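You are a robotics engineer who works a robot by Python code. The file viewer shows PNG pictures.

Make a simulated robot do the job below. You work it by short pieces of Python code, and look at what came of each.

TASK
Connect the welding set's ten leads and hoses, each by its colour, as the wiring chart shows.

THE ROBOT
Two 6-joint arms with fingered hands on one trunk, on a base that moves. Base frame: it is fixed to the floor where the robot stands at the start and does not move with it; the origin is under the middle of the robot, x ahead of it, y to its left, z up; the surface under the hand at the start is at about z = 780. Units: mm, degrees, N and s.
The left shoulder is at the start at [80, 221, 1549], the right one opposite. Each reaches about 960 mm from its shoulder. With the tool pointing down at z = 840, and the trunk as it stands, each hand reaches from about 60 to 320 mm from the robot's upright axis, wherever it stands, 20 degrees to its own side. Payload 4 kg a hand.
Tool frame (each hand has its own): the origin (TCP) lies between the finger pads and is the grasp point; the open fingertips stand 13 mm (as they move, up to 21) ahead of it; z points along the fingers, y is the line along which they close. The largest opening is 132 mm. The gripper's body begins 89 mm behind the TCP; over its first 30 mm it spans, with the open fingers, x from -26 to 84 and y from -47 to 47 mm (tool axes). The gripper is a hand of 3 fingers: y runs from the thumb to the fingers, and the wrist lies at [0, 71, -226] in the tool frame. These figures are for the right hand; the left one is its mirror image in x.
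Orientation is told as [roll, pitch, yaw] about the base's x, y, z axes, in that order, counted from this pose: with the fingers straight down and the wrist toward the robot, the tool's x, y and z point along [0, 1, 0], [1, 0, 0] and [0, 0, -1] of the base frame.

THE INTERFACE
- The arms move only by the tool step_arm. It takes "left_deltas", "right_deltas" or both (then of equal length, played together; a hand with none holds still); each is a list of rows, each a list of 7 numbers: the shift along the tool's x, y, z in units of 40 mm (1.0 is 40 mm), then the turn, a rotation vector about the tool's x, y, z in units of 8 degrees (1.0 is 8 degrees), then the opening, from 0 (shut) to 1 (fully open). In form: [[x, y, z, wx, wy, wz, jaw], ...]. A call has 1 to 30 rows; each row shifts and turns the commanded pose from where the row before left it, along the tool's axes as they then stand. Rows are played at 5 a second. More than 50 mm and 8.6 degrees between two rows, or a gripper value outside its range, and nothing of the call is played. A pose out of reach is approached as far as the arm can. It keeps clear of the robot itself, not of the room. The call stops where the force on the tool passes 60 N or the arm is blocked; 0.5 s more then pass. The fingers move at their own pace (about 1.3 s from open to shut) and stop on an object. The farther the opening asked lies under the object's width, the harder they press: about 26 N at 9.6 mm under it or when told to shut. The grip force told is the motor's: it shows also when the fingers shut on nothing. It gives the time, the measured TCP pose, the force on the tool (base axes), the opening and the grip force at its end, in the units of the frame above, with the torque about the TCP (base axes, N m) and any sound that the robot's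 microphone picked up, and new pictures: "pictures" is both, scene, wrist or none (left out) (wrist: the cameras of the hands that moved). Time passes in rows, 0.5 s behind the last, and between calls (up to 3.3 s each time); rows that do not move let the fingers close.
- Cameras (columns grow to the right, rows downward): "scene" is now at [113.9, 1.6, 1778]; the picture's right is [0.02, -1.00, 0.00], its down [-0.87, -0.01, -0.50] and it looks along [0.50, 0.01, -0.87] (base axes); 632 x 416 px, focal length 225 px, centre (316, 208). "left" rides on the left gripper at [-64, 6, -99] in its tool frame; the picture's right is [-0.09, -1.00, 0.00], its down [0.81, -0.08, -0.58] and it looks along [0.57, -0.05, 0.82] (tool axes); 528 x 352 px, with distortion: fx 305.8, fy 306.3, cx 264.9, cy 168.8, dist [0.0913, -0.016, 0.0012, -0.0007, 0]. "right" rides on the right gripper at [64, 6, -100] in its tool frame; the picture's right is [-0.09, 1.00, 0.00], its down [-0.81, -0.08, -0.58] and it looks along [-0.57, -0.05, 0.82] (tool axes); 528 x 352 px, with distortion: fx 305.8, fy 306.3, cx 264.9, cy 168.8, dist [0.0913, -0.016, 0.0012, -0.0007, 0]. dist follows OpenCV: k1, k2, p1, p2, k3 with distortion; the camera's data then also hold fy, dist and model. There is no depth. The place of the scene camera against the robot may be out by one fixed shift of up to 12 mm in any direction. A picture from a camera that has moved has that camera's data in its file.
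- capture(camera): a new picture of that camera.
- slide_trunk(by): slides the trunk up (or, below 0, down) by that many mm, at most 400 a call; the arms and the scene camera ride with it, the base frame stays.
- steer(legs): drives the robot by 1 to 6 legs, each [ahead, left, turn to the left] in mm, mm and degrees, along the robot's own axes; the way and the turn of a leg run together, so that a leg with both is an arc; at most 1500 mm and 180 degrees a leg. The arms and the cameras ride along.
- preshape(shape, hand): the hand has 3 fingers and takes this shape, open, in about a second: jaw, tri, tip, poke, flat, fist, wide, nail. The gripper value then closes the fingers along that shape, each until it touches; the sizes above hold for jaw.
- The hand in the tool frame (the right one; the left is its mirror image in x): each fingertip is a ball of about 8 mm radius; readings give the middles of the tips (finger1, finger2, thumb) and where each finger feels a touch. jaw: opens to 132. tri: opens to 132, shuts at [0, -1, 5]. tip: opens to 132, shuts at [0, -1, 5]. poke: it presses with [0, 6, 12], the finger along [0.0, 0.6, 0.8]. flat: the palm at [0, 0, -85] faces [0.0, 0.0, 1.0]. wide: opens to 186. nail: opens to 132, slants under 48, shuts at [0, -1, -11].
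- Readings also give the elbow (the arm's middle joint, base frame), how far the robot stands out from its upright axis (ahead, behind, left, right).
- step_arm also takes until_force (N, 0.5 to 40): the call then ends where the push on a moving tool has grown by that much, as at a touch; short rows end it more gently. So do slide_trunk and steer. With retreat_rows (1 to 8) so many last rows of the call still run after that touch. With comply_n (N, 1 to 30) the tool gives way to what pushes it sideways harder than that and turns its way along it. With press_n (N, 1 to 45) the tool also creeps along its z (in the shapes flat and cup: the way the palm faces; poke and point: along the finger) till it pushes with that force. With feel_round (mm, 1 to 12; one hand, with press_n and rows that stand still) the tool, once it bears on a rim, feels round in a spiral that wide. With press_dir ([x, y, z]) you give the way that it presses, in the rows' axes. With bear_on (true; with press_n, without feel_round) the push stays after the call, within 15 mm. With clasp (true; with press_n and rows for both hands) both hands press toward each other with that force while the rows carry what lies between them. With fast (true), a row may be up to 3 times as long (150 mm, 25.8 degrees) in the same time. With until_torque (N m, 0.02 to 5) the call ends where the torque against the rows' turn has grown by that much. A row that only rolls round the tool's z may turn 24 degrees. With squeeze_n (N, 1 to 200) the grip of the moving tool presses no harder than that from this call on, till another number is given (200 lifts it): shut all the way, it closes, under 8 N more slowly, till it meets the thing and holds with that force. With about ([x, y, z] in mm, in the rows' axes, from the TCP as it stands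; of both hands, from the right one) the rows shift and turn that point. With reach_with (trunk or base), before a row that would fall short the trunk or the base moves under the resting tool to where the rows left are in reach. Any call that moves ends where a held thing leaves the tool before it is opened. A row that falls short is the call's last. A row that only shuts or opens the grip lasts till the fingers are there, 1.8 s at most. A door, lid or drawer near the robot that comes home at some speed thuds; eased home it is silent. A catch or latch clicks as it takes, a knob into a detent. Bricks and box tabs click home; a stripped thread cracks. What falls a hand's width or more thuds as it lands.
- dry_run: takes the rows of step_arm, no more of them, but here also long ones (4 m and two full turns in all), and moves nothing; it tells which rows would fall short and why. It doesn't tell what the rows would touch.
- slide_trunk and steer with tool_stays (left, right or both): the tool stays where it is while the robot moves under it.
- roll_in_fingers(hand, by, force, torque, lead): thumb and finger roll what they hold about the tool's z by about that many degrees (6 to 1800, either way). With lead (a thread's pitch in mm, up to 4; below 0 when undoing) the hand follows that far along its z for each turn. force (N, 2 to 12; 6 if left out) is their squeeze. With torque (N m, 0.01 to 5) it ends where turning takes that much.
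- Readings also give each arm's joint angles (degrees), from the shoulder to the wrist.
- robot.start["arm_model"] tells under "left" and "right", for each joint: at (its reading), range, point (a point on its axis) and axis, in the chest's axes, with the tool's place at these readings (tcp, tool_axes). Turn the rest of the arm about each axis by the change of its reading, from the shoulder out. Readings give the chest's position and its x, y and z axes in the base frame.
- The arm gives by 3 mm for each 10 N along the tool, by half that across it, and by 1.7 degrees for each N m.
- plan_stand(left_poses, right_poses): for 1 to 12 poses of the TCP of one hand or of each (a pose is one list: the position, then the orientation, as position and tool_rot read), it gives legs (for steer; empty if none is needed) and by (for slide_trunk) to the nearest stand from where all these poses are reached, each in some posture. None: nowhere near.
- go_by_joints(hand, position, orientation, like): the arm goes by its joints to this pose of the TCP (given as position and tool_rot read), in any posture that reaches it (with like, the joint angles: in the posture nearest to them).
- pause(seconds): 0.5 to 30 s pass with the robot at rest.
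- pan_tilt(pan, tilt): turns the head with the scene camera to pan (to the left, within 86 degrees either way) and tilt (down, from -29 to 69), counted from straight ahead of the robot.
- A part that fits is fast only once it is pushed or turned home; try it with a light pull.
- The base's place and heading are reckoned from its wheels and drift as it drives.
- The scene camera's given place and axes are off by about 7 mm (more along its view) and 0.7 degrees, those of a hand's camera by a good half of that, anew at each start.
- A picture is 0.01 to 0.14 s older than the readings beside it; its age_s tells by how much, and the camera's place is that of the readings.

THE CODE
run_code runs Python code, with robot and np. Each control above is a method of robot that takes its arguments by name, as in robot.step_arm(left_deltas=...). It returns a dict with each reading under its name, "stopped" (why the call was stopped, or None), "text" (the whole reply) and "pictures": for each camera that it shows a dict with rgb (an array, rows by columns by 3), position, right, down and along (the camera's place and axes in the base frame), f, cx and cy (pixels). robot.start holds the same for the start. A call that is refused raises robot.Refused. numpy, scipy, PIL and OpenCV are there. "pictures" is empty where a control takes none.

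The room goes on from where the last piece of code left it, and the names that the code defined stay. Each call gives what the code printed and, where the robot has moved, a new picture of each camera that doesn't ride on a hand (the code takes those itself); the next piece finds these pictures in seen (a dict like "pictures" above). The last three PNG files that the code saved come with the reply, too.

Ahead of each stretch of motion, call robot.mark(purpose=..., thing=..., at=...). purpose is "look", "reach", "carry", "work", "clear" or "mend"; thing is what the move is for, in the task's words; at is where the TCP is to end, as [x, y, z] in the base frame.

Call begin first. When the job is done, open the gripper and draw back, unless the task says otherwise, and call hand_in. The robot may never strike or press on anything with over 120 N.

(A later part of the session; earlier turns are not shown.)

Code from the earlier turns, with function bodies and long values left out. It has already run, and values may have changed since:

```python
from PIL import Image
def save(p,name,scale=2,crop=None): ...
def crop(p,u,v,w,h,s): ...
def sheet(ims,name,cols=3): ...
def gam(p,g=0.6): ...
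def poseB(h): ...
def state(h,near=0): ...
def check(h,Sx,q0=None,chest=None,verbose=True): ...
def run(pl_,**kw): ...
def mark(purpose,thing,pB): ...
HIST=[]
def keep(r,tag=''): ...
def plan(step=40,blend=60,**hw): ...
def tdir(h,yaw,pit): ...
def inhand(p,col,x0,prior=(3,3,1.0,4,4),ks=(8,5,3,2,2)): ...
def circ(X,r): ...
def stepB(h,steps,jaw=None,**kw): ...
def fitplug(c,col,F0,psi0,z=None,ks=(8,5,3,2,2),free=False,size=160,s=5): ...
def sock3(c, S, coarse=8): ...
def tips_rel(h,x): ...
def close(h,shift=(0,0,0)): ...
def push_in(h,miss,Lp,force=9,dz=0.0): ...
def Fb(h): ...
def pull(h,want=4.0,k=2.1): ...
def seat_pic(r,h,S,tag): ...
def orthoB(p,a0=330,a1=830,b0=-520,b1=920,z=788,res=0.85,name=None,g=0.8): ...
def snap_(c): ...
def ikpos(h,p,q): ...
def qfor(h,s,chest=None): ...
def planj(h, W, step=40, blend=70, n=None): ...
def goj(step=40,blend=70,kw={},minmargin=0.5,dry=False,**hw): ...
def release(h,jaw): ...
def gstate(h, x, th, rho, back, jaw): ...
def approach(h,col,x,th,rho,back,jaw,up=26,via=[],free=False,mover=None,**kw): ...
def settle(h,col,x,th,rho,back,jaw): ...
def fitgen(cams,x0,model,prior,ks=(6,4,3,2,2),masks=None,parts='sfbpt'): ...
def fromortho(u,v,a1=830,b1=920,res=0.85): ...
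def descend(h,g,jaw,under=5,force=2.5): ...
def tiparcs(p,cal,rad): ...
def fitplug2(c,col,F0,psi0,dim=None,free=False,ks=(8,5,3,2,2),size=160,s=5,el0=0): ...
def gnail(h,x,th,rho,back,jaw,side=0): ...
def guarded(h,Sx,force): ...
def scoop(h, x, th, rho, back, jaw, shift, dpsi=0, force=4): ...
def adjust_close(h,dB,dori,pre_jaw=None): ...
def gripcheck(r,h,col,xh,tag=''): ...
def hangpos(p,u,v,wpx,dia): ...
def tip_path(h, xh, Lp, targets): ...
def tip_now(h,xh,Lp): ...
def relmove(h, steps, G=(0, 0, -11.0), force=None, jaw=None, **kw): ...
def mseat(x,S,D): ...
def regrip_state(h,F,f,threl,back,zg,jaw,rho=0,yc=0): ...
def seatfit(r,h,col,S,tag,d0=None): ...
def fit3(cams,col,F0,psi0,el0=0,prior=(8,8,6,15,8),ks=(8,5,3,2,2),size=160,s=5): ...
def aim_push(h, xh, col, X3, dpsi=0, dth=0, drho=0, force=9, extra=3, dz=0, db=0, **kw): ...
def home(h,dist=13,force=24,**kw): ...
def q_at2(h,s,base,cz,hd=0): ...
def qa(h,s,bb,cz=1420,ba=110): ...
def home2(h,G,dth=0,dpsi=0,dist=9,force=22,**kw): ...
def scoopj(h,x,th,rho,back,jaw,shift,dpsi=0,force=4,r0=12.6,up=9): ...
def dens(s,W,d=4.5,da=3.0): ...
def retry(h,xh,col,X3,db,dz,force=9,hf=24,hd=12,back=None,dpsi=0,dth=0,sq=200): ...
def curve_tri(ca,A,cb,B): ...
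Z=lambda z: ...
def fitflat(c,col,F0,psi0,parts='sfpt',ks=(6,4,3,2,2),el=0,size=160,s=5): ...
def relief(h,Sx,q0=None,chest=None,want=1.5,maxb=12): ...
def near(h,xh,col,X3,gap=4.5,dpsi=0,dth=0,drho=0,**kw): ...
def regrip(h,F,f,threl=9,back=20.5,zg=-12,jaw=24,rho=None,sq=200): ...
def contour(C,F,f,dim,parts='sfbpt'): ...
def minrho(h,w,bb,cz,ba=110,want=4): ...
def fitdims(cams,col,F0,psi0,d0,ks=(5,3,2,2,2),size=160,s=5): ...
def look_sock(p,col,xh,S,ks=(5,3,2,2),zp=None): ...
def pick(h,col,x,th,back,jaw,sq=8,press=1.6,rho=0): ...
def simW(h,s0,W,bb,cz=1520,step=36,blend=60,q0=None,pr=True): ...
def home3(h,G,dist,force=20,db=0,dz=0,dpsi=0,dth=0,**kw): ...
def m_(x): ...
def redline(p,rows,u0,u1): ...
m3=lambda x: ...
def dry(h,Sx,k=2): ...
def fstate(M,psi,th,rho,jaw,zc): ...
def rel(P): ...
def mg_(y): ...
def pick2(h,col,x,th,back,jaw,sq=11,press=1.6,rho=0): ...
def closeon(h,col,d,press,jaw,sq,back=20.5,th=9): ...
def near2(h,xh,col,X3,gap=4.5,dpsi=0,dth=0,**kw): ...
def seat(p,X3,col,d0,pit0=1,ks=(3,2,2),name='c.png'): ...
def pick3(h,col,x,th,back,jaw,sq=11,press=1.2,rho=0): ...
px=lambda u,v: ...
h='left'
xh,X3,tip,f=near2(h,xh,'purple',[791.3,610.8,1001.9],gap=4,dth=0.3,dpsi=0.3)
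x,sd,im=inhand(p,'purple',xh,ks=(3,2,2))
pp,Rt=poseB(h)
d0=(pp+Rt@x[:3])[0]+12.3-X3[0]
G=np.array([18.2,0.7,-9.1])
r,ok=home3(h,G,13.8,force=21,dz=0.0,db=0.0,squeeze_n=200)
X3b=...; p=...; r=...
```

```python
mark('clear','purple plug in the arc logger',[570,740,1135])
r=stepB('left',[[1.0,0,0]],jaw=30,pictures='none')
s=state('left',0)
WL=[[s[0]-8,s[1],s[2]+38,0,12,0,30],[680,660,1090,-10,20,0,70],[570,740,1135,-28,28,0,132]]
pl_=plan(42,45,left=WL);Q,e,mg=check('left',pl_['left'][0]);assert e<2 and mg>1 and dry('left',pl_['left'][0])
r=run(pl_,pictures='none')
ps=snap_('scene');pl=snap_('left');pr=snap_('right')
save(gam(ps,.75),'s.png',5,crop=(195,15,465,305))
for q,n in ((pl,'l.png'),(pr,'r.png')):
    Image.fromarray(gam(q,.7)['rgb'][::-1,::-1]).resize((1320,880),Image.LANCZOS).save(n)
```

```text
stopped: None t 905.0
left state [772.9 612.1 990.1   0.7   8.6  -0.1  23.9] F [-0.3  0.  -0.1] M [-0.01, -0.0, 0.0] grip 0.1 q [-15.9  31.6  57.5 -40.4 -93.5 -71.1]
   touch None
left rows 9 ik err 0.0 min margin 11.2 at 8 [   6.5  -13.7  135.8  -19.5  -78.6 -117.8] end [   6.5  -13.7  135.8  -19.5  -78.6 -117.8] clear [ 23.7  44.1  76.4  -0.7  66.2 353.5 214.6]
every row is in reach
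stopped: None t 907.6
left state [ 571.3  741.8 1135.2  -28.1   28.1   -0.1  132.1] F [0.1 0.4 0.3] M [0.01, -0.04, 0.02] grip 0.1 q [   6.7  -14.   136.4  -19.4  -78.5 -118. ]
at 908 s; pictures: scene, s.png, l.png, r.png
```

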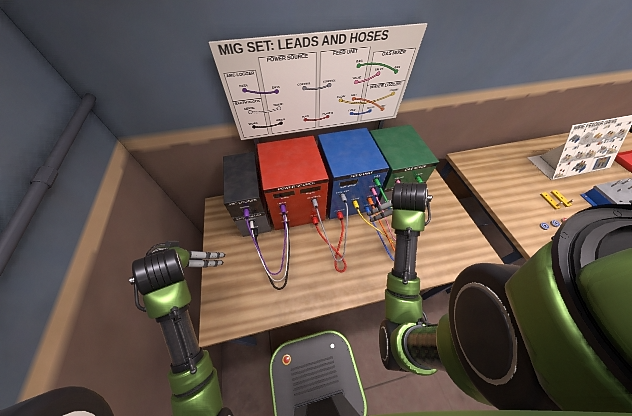

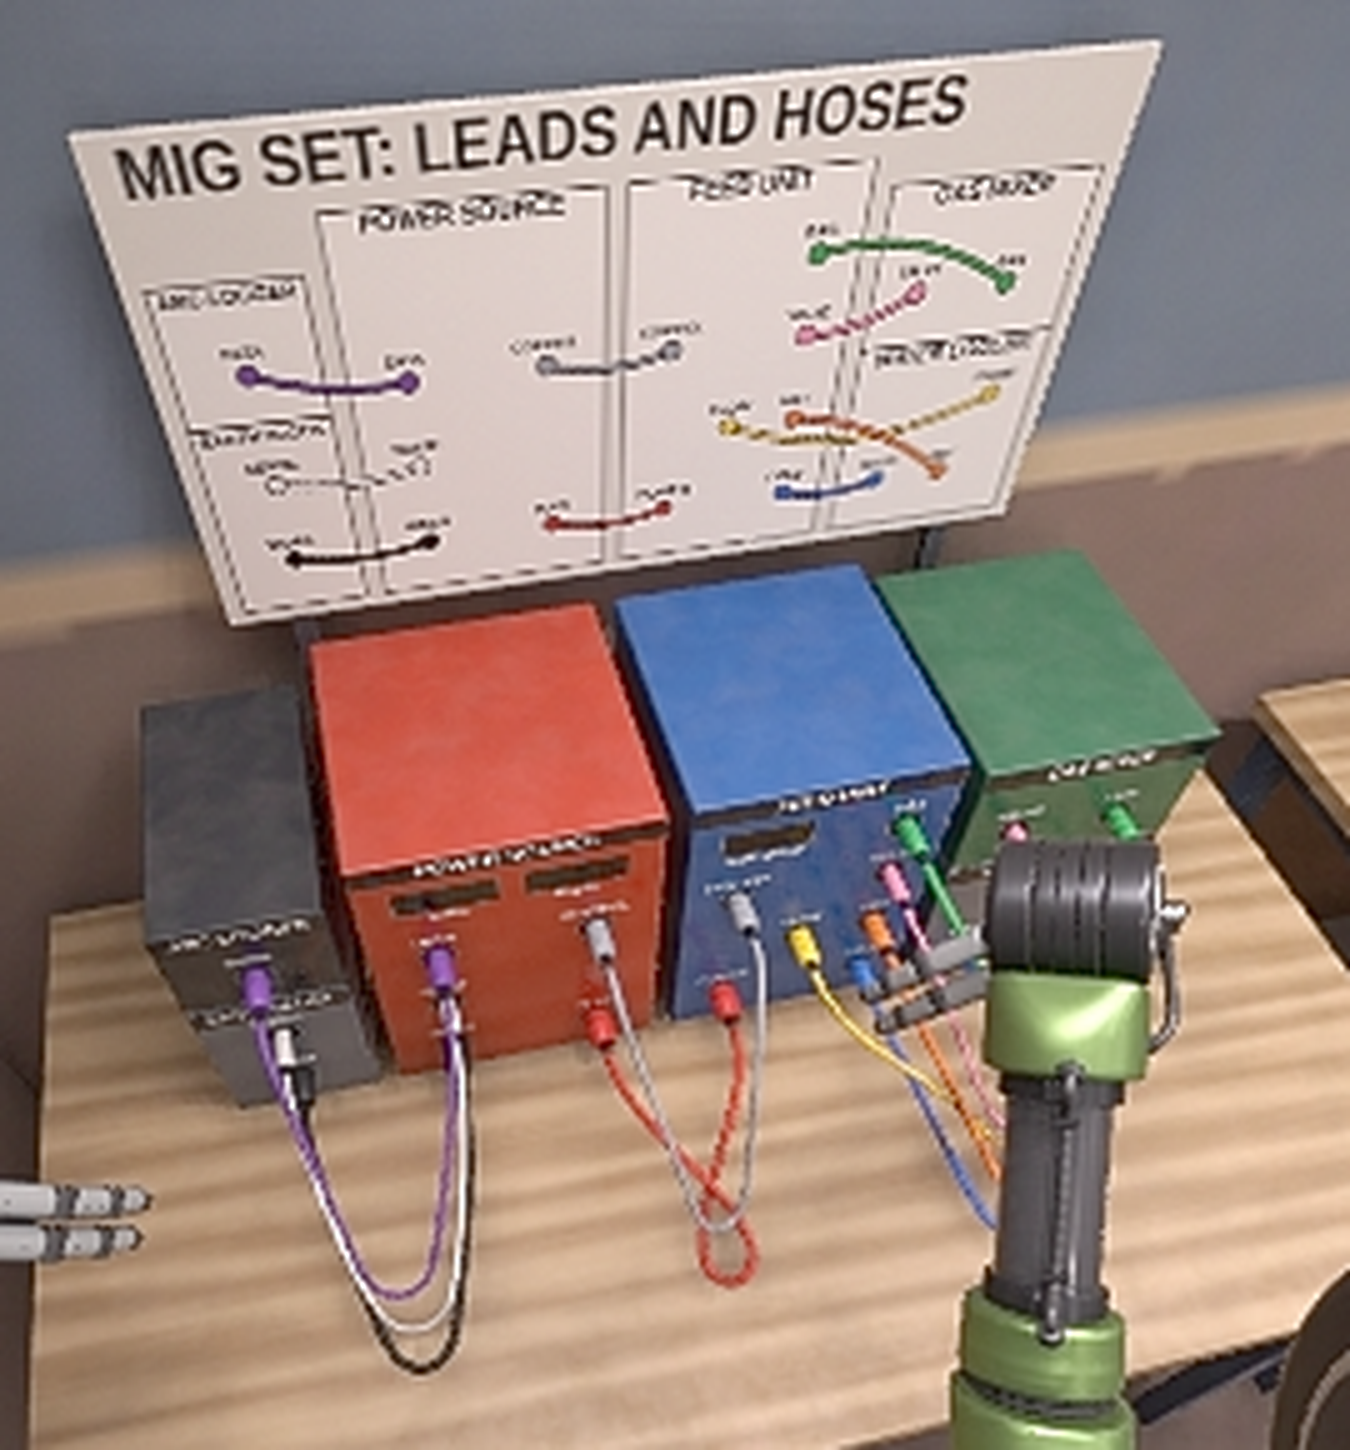

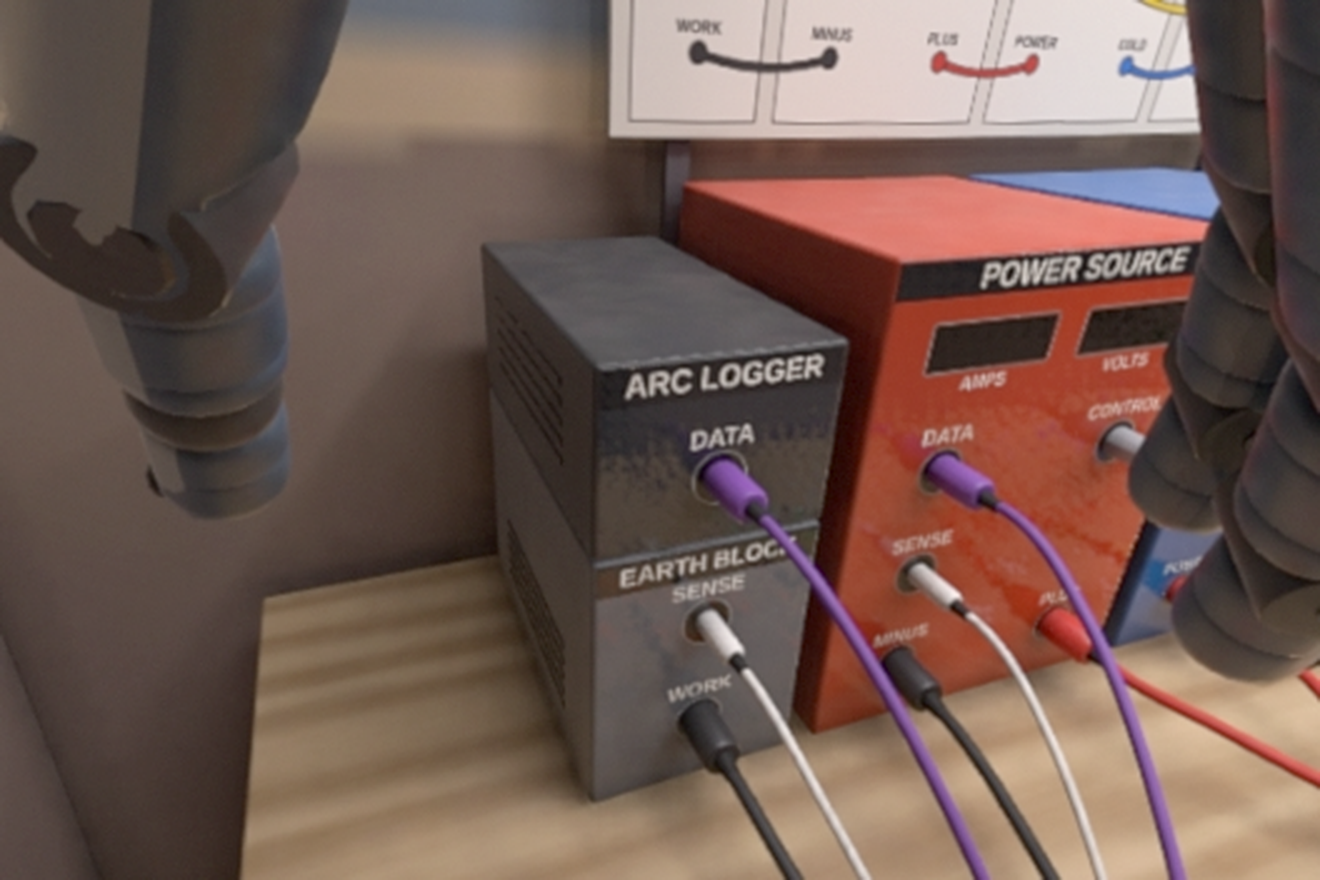

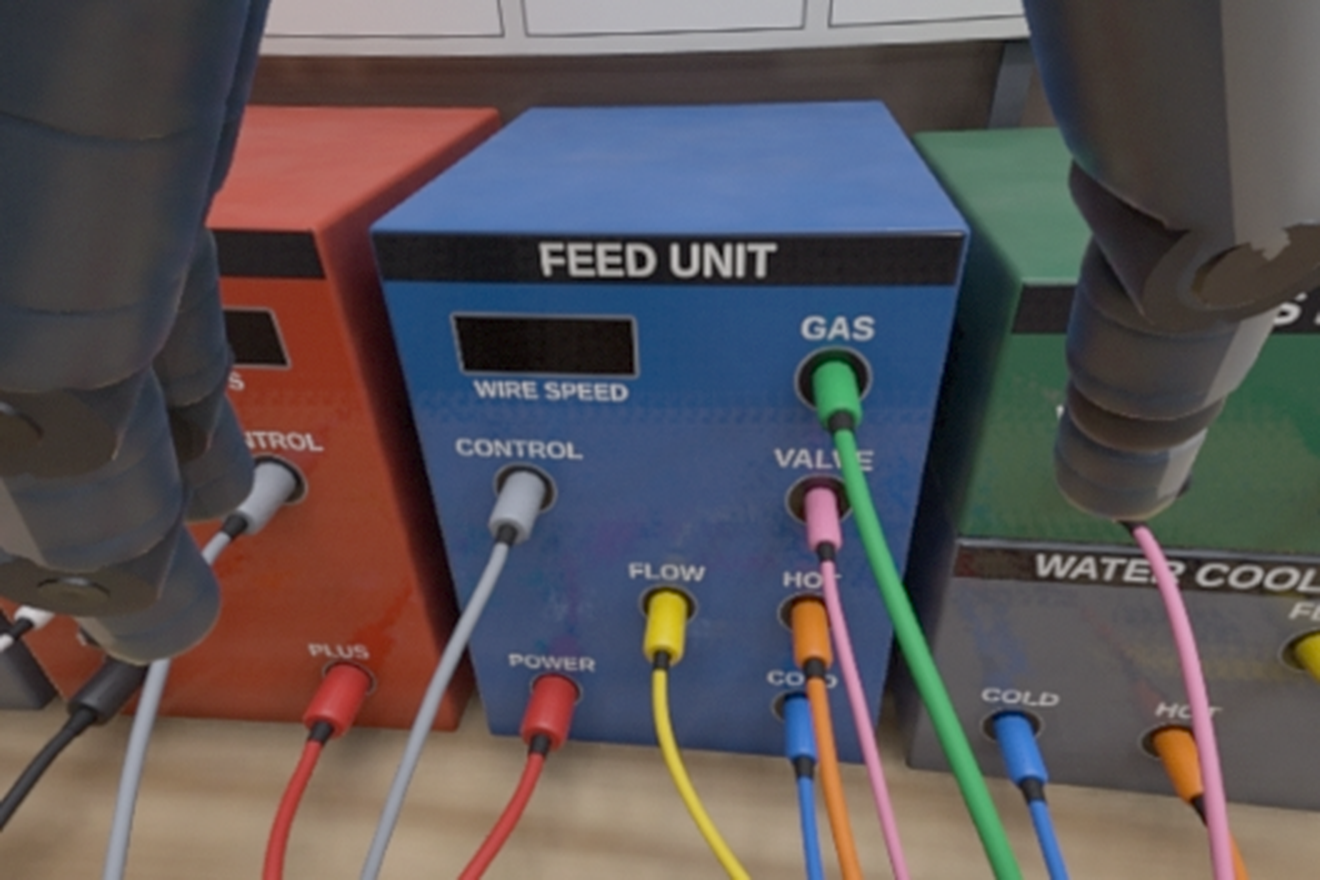

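```python
def zz(q,u,v,s=10,w=44):
    a=gam(q,.6)['rgb'][::-1,::-1];im=Image.fromarray(np.ascontiguousarray(a))
    return im.crop((int(u/2.5-w/2),int(v/2.5-w/2),int(u/2.5+w/2),int(v/2.5+w/2))).resize((w*7,w*7),Image.BICUBIC)
L=[(725,485),(955,480),(715,630),(928,582),(705,730),(905,670),(1060,628),(1120,442)]
Rr=[(835,388),(820,510),(810,625),(798,720),(665,620),(522,500),(550,700),(338,695),(272,490),(1017,740),(1175,755),(1290,660)]
sheet([zz(pl,*t) for t in L]+[zz(pr,*t) for t in Rr],'z.png',5)
q=[q for q in HIST if q.get('tag')=='purple left' and 'hand' not in q][-1]
sheet([crop(gam(q,.7),410,190,80,70,9),crop(gam(ps,.7),405,185,80,70,9)],'c.png',2)
print(state('left',-28),state('right',10))
```

```text
[ 571.3  741.8 1135.2  -28.1   28.1   -0.1  132.1] [ 581.   100.3 1131.4   10.    21.9    0.   131.8]
at 908 s; pictures: z.png, c.png
```

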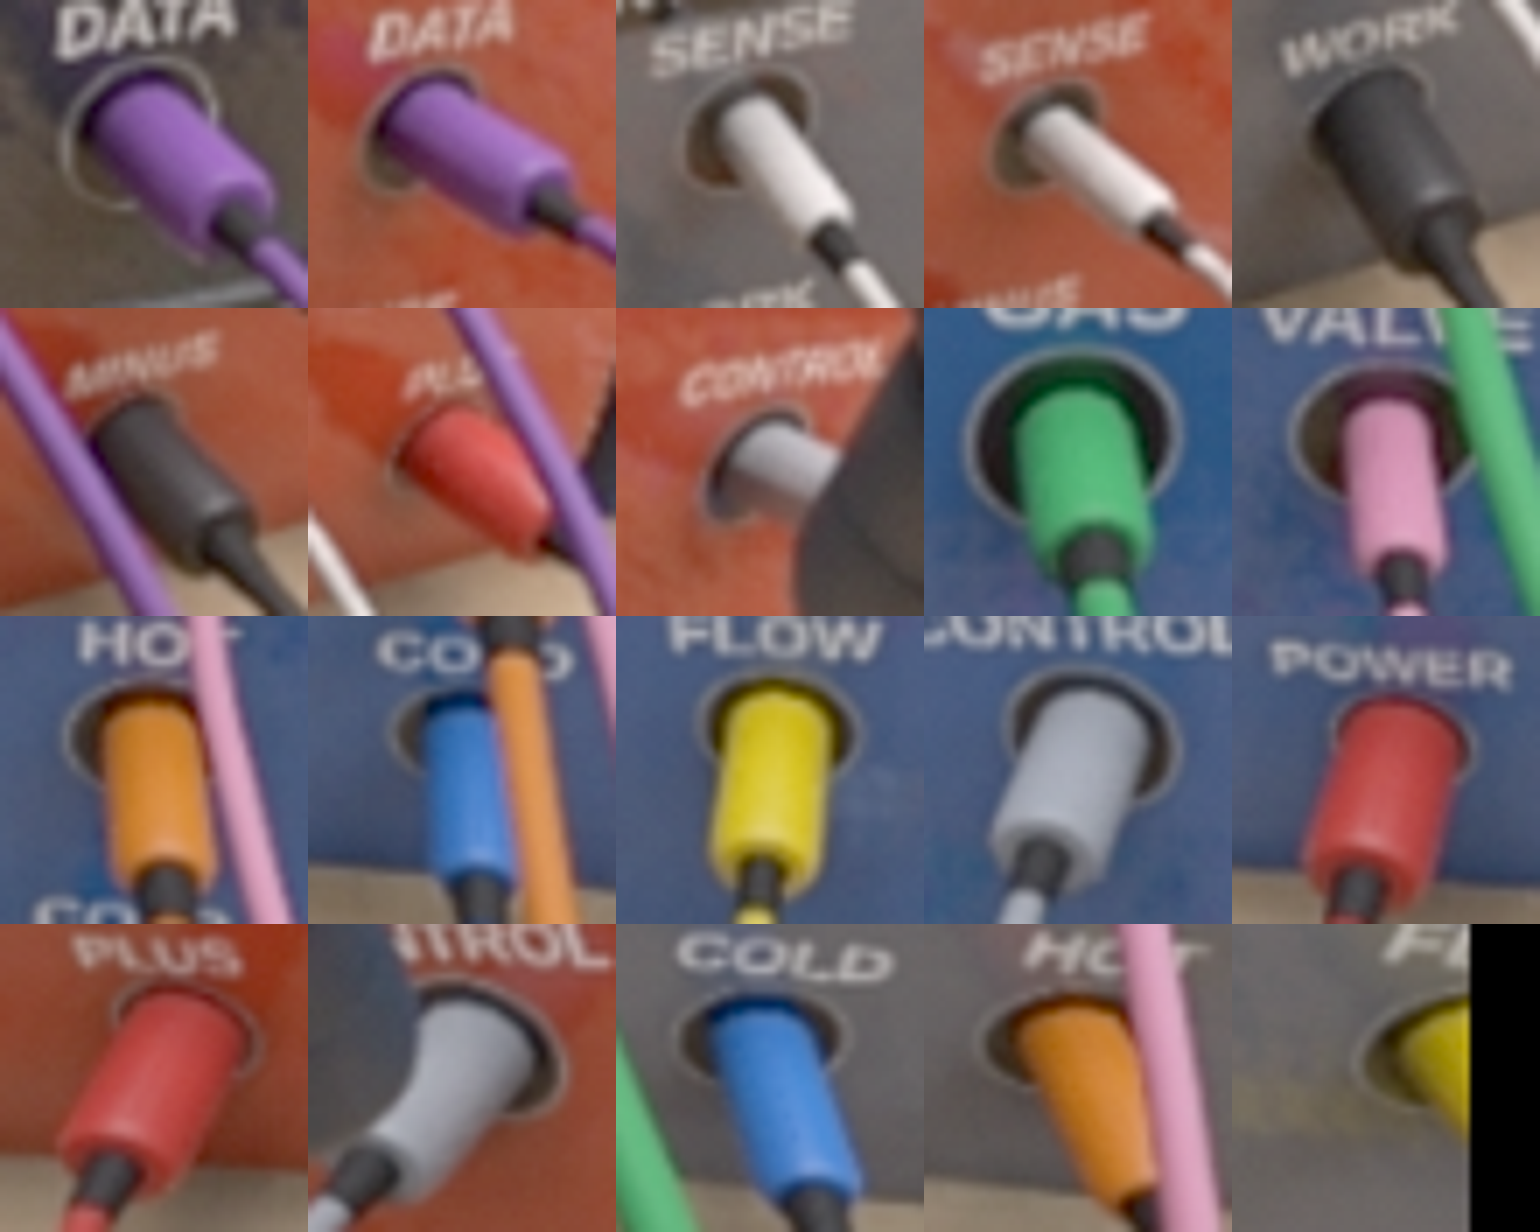

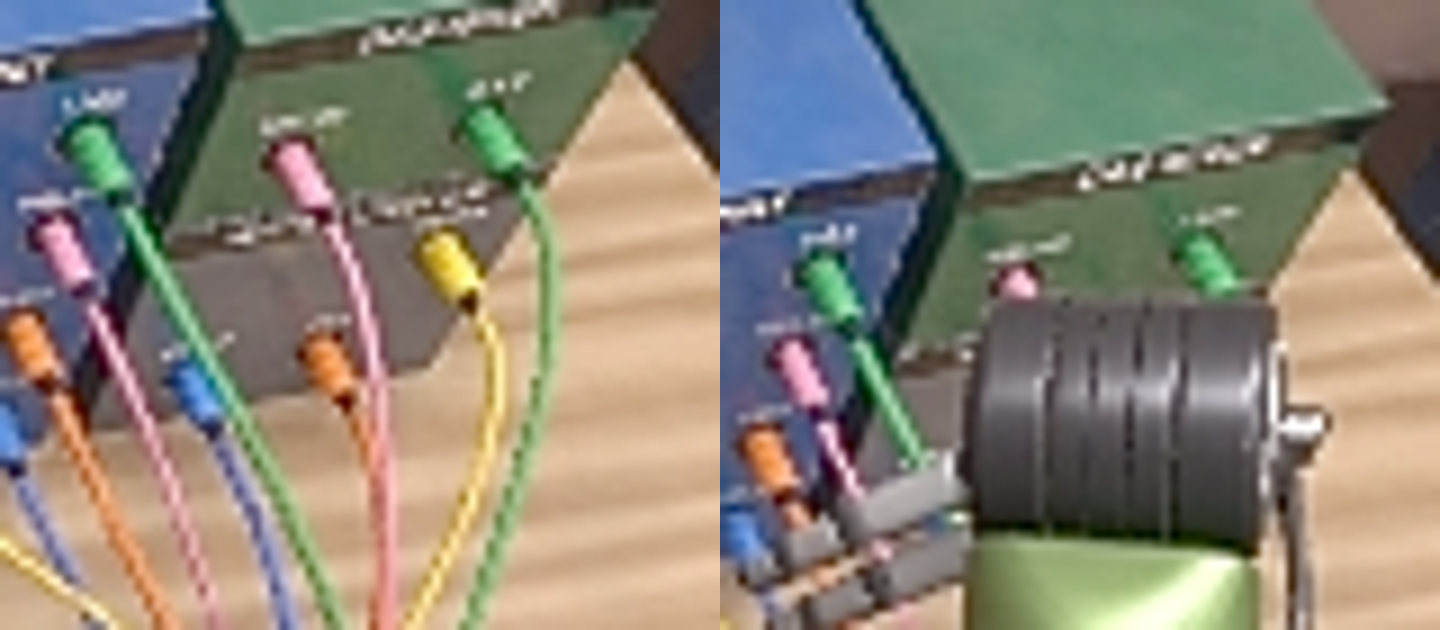

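Request:
hand_in()

```text
Handed in.
```

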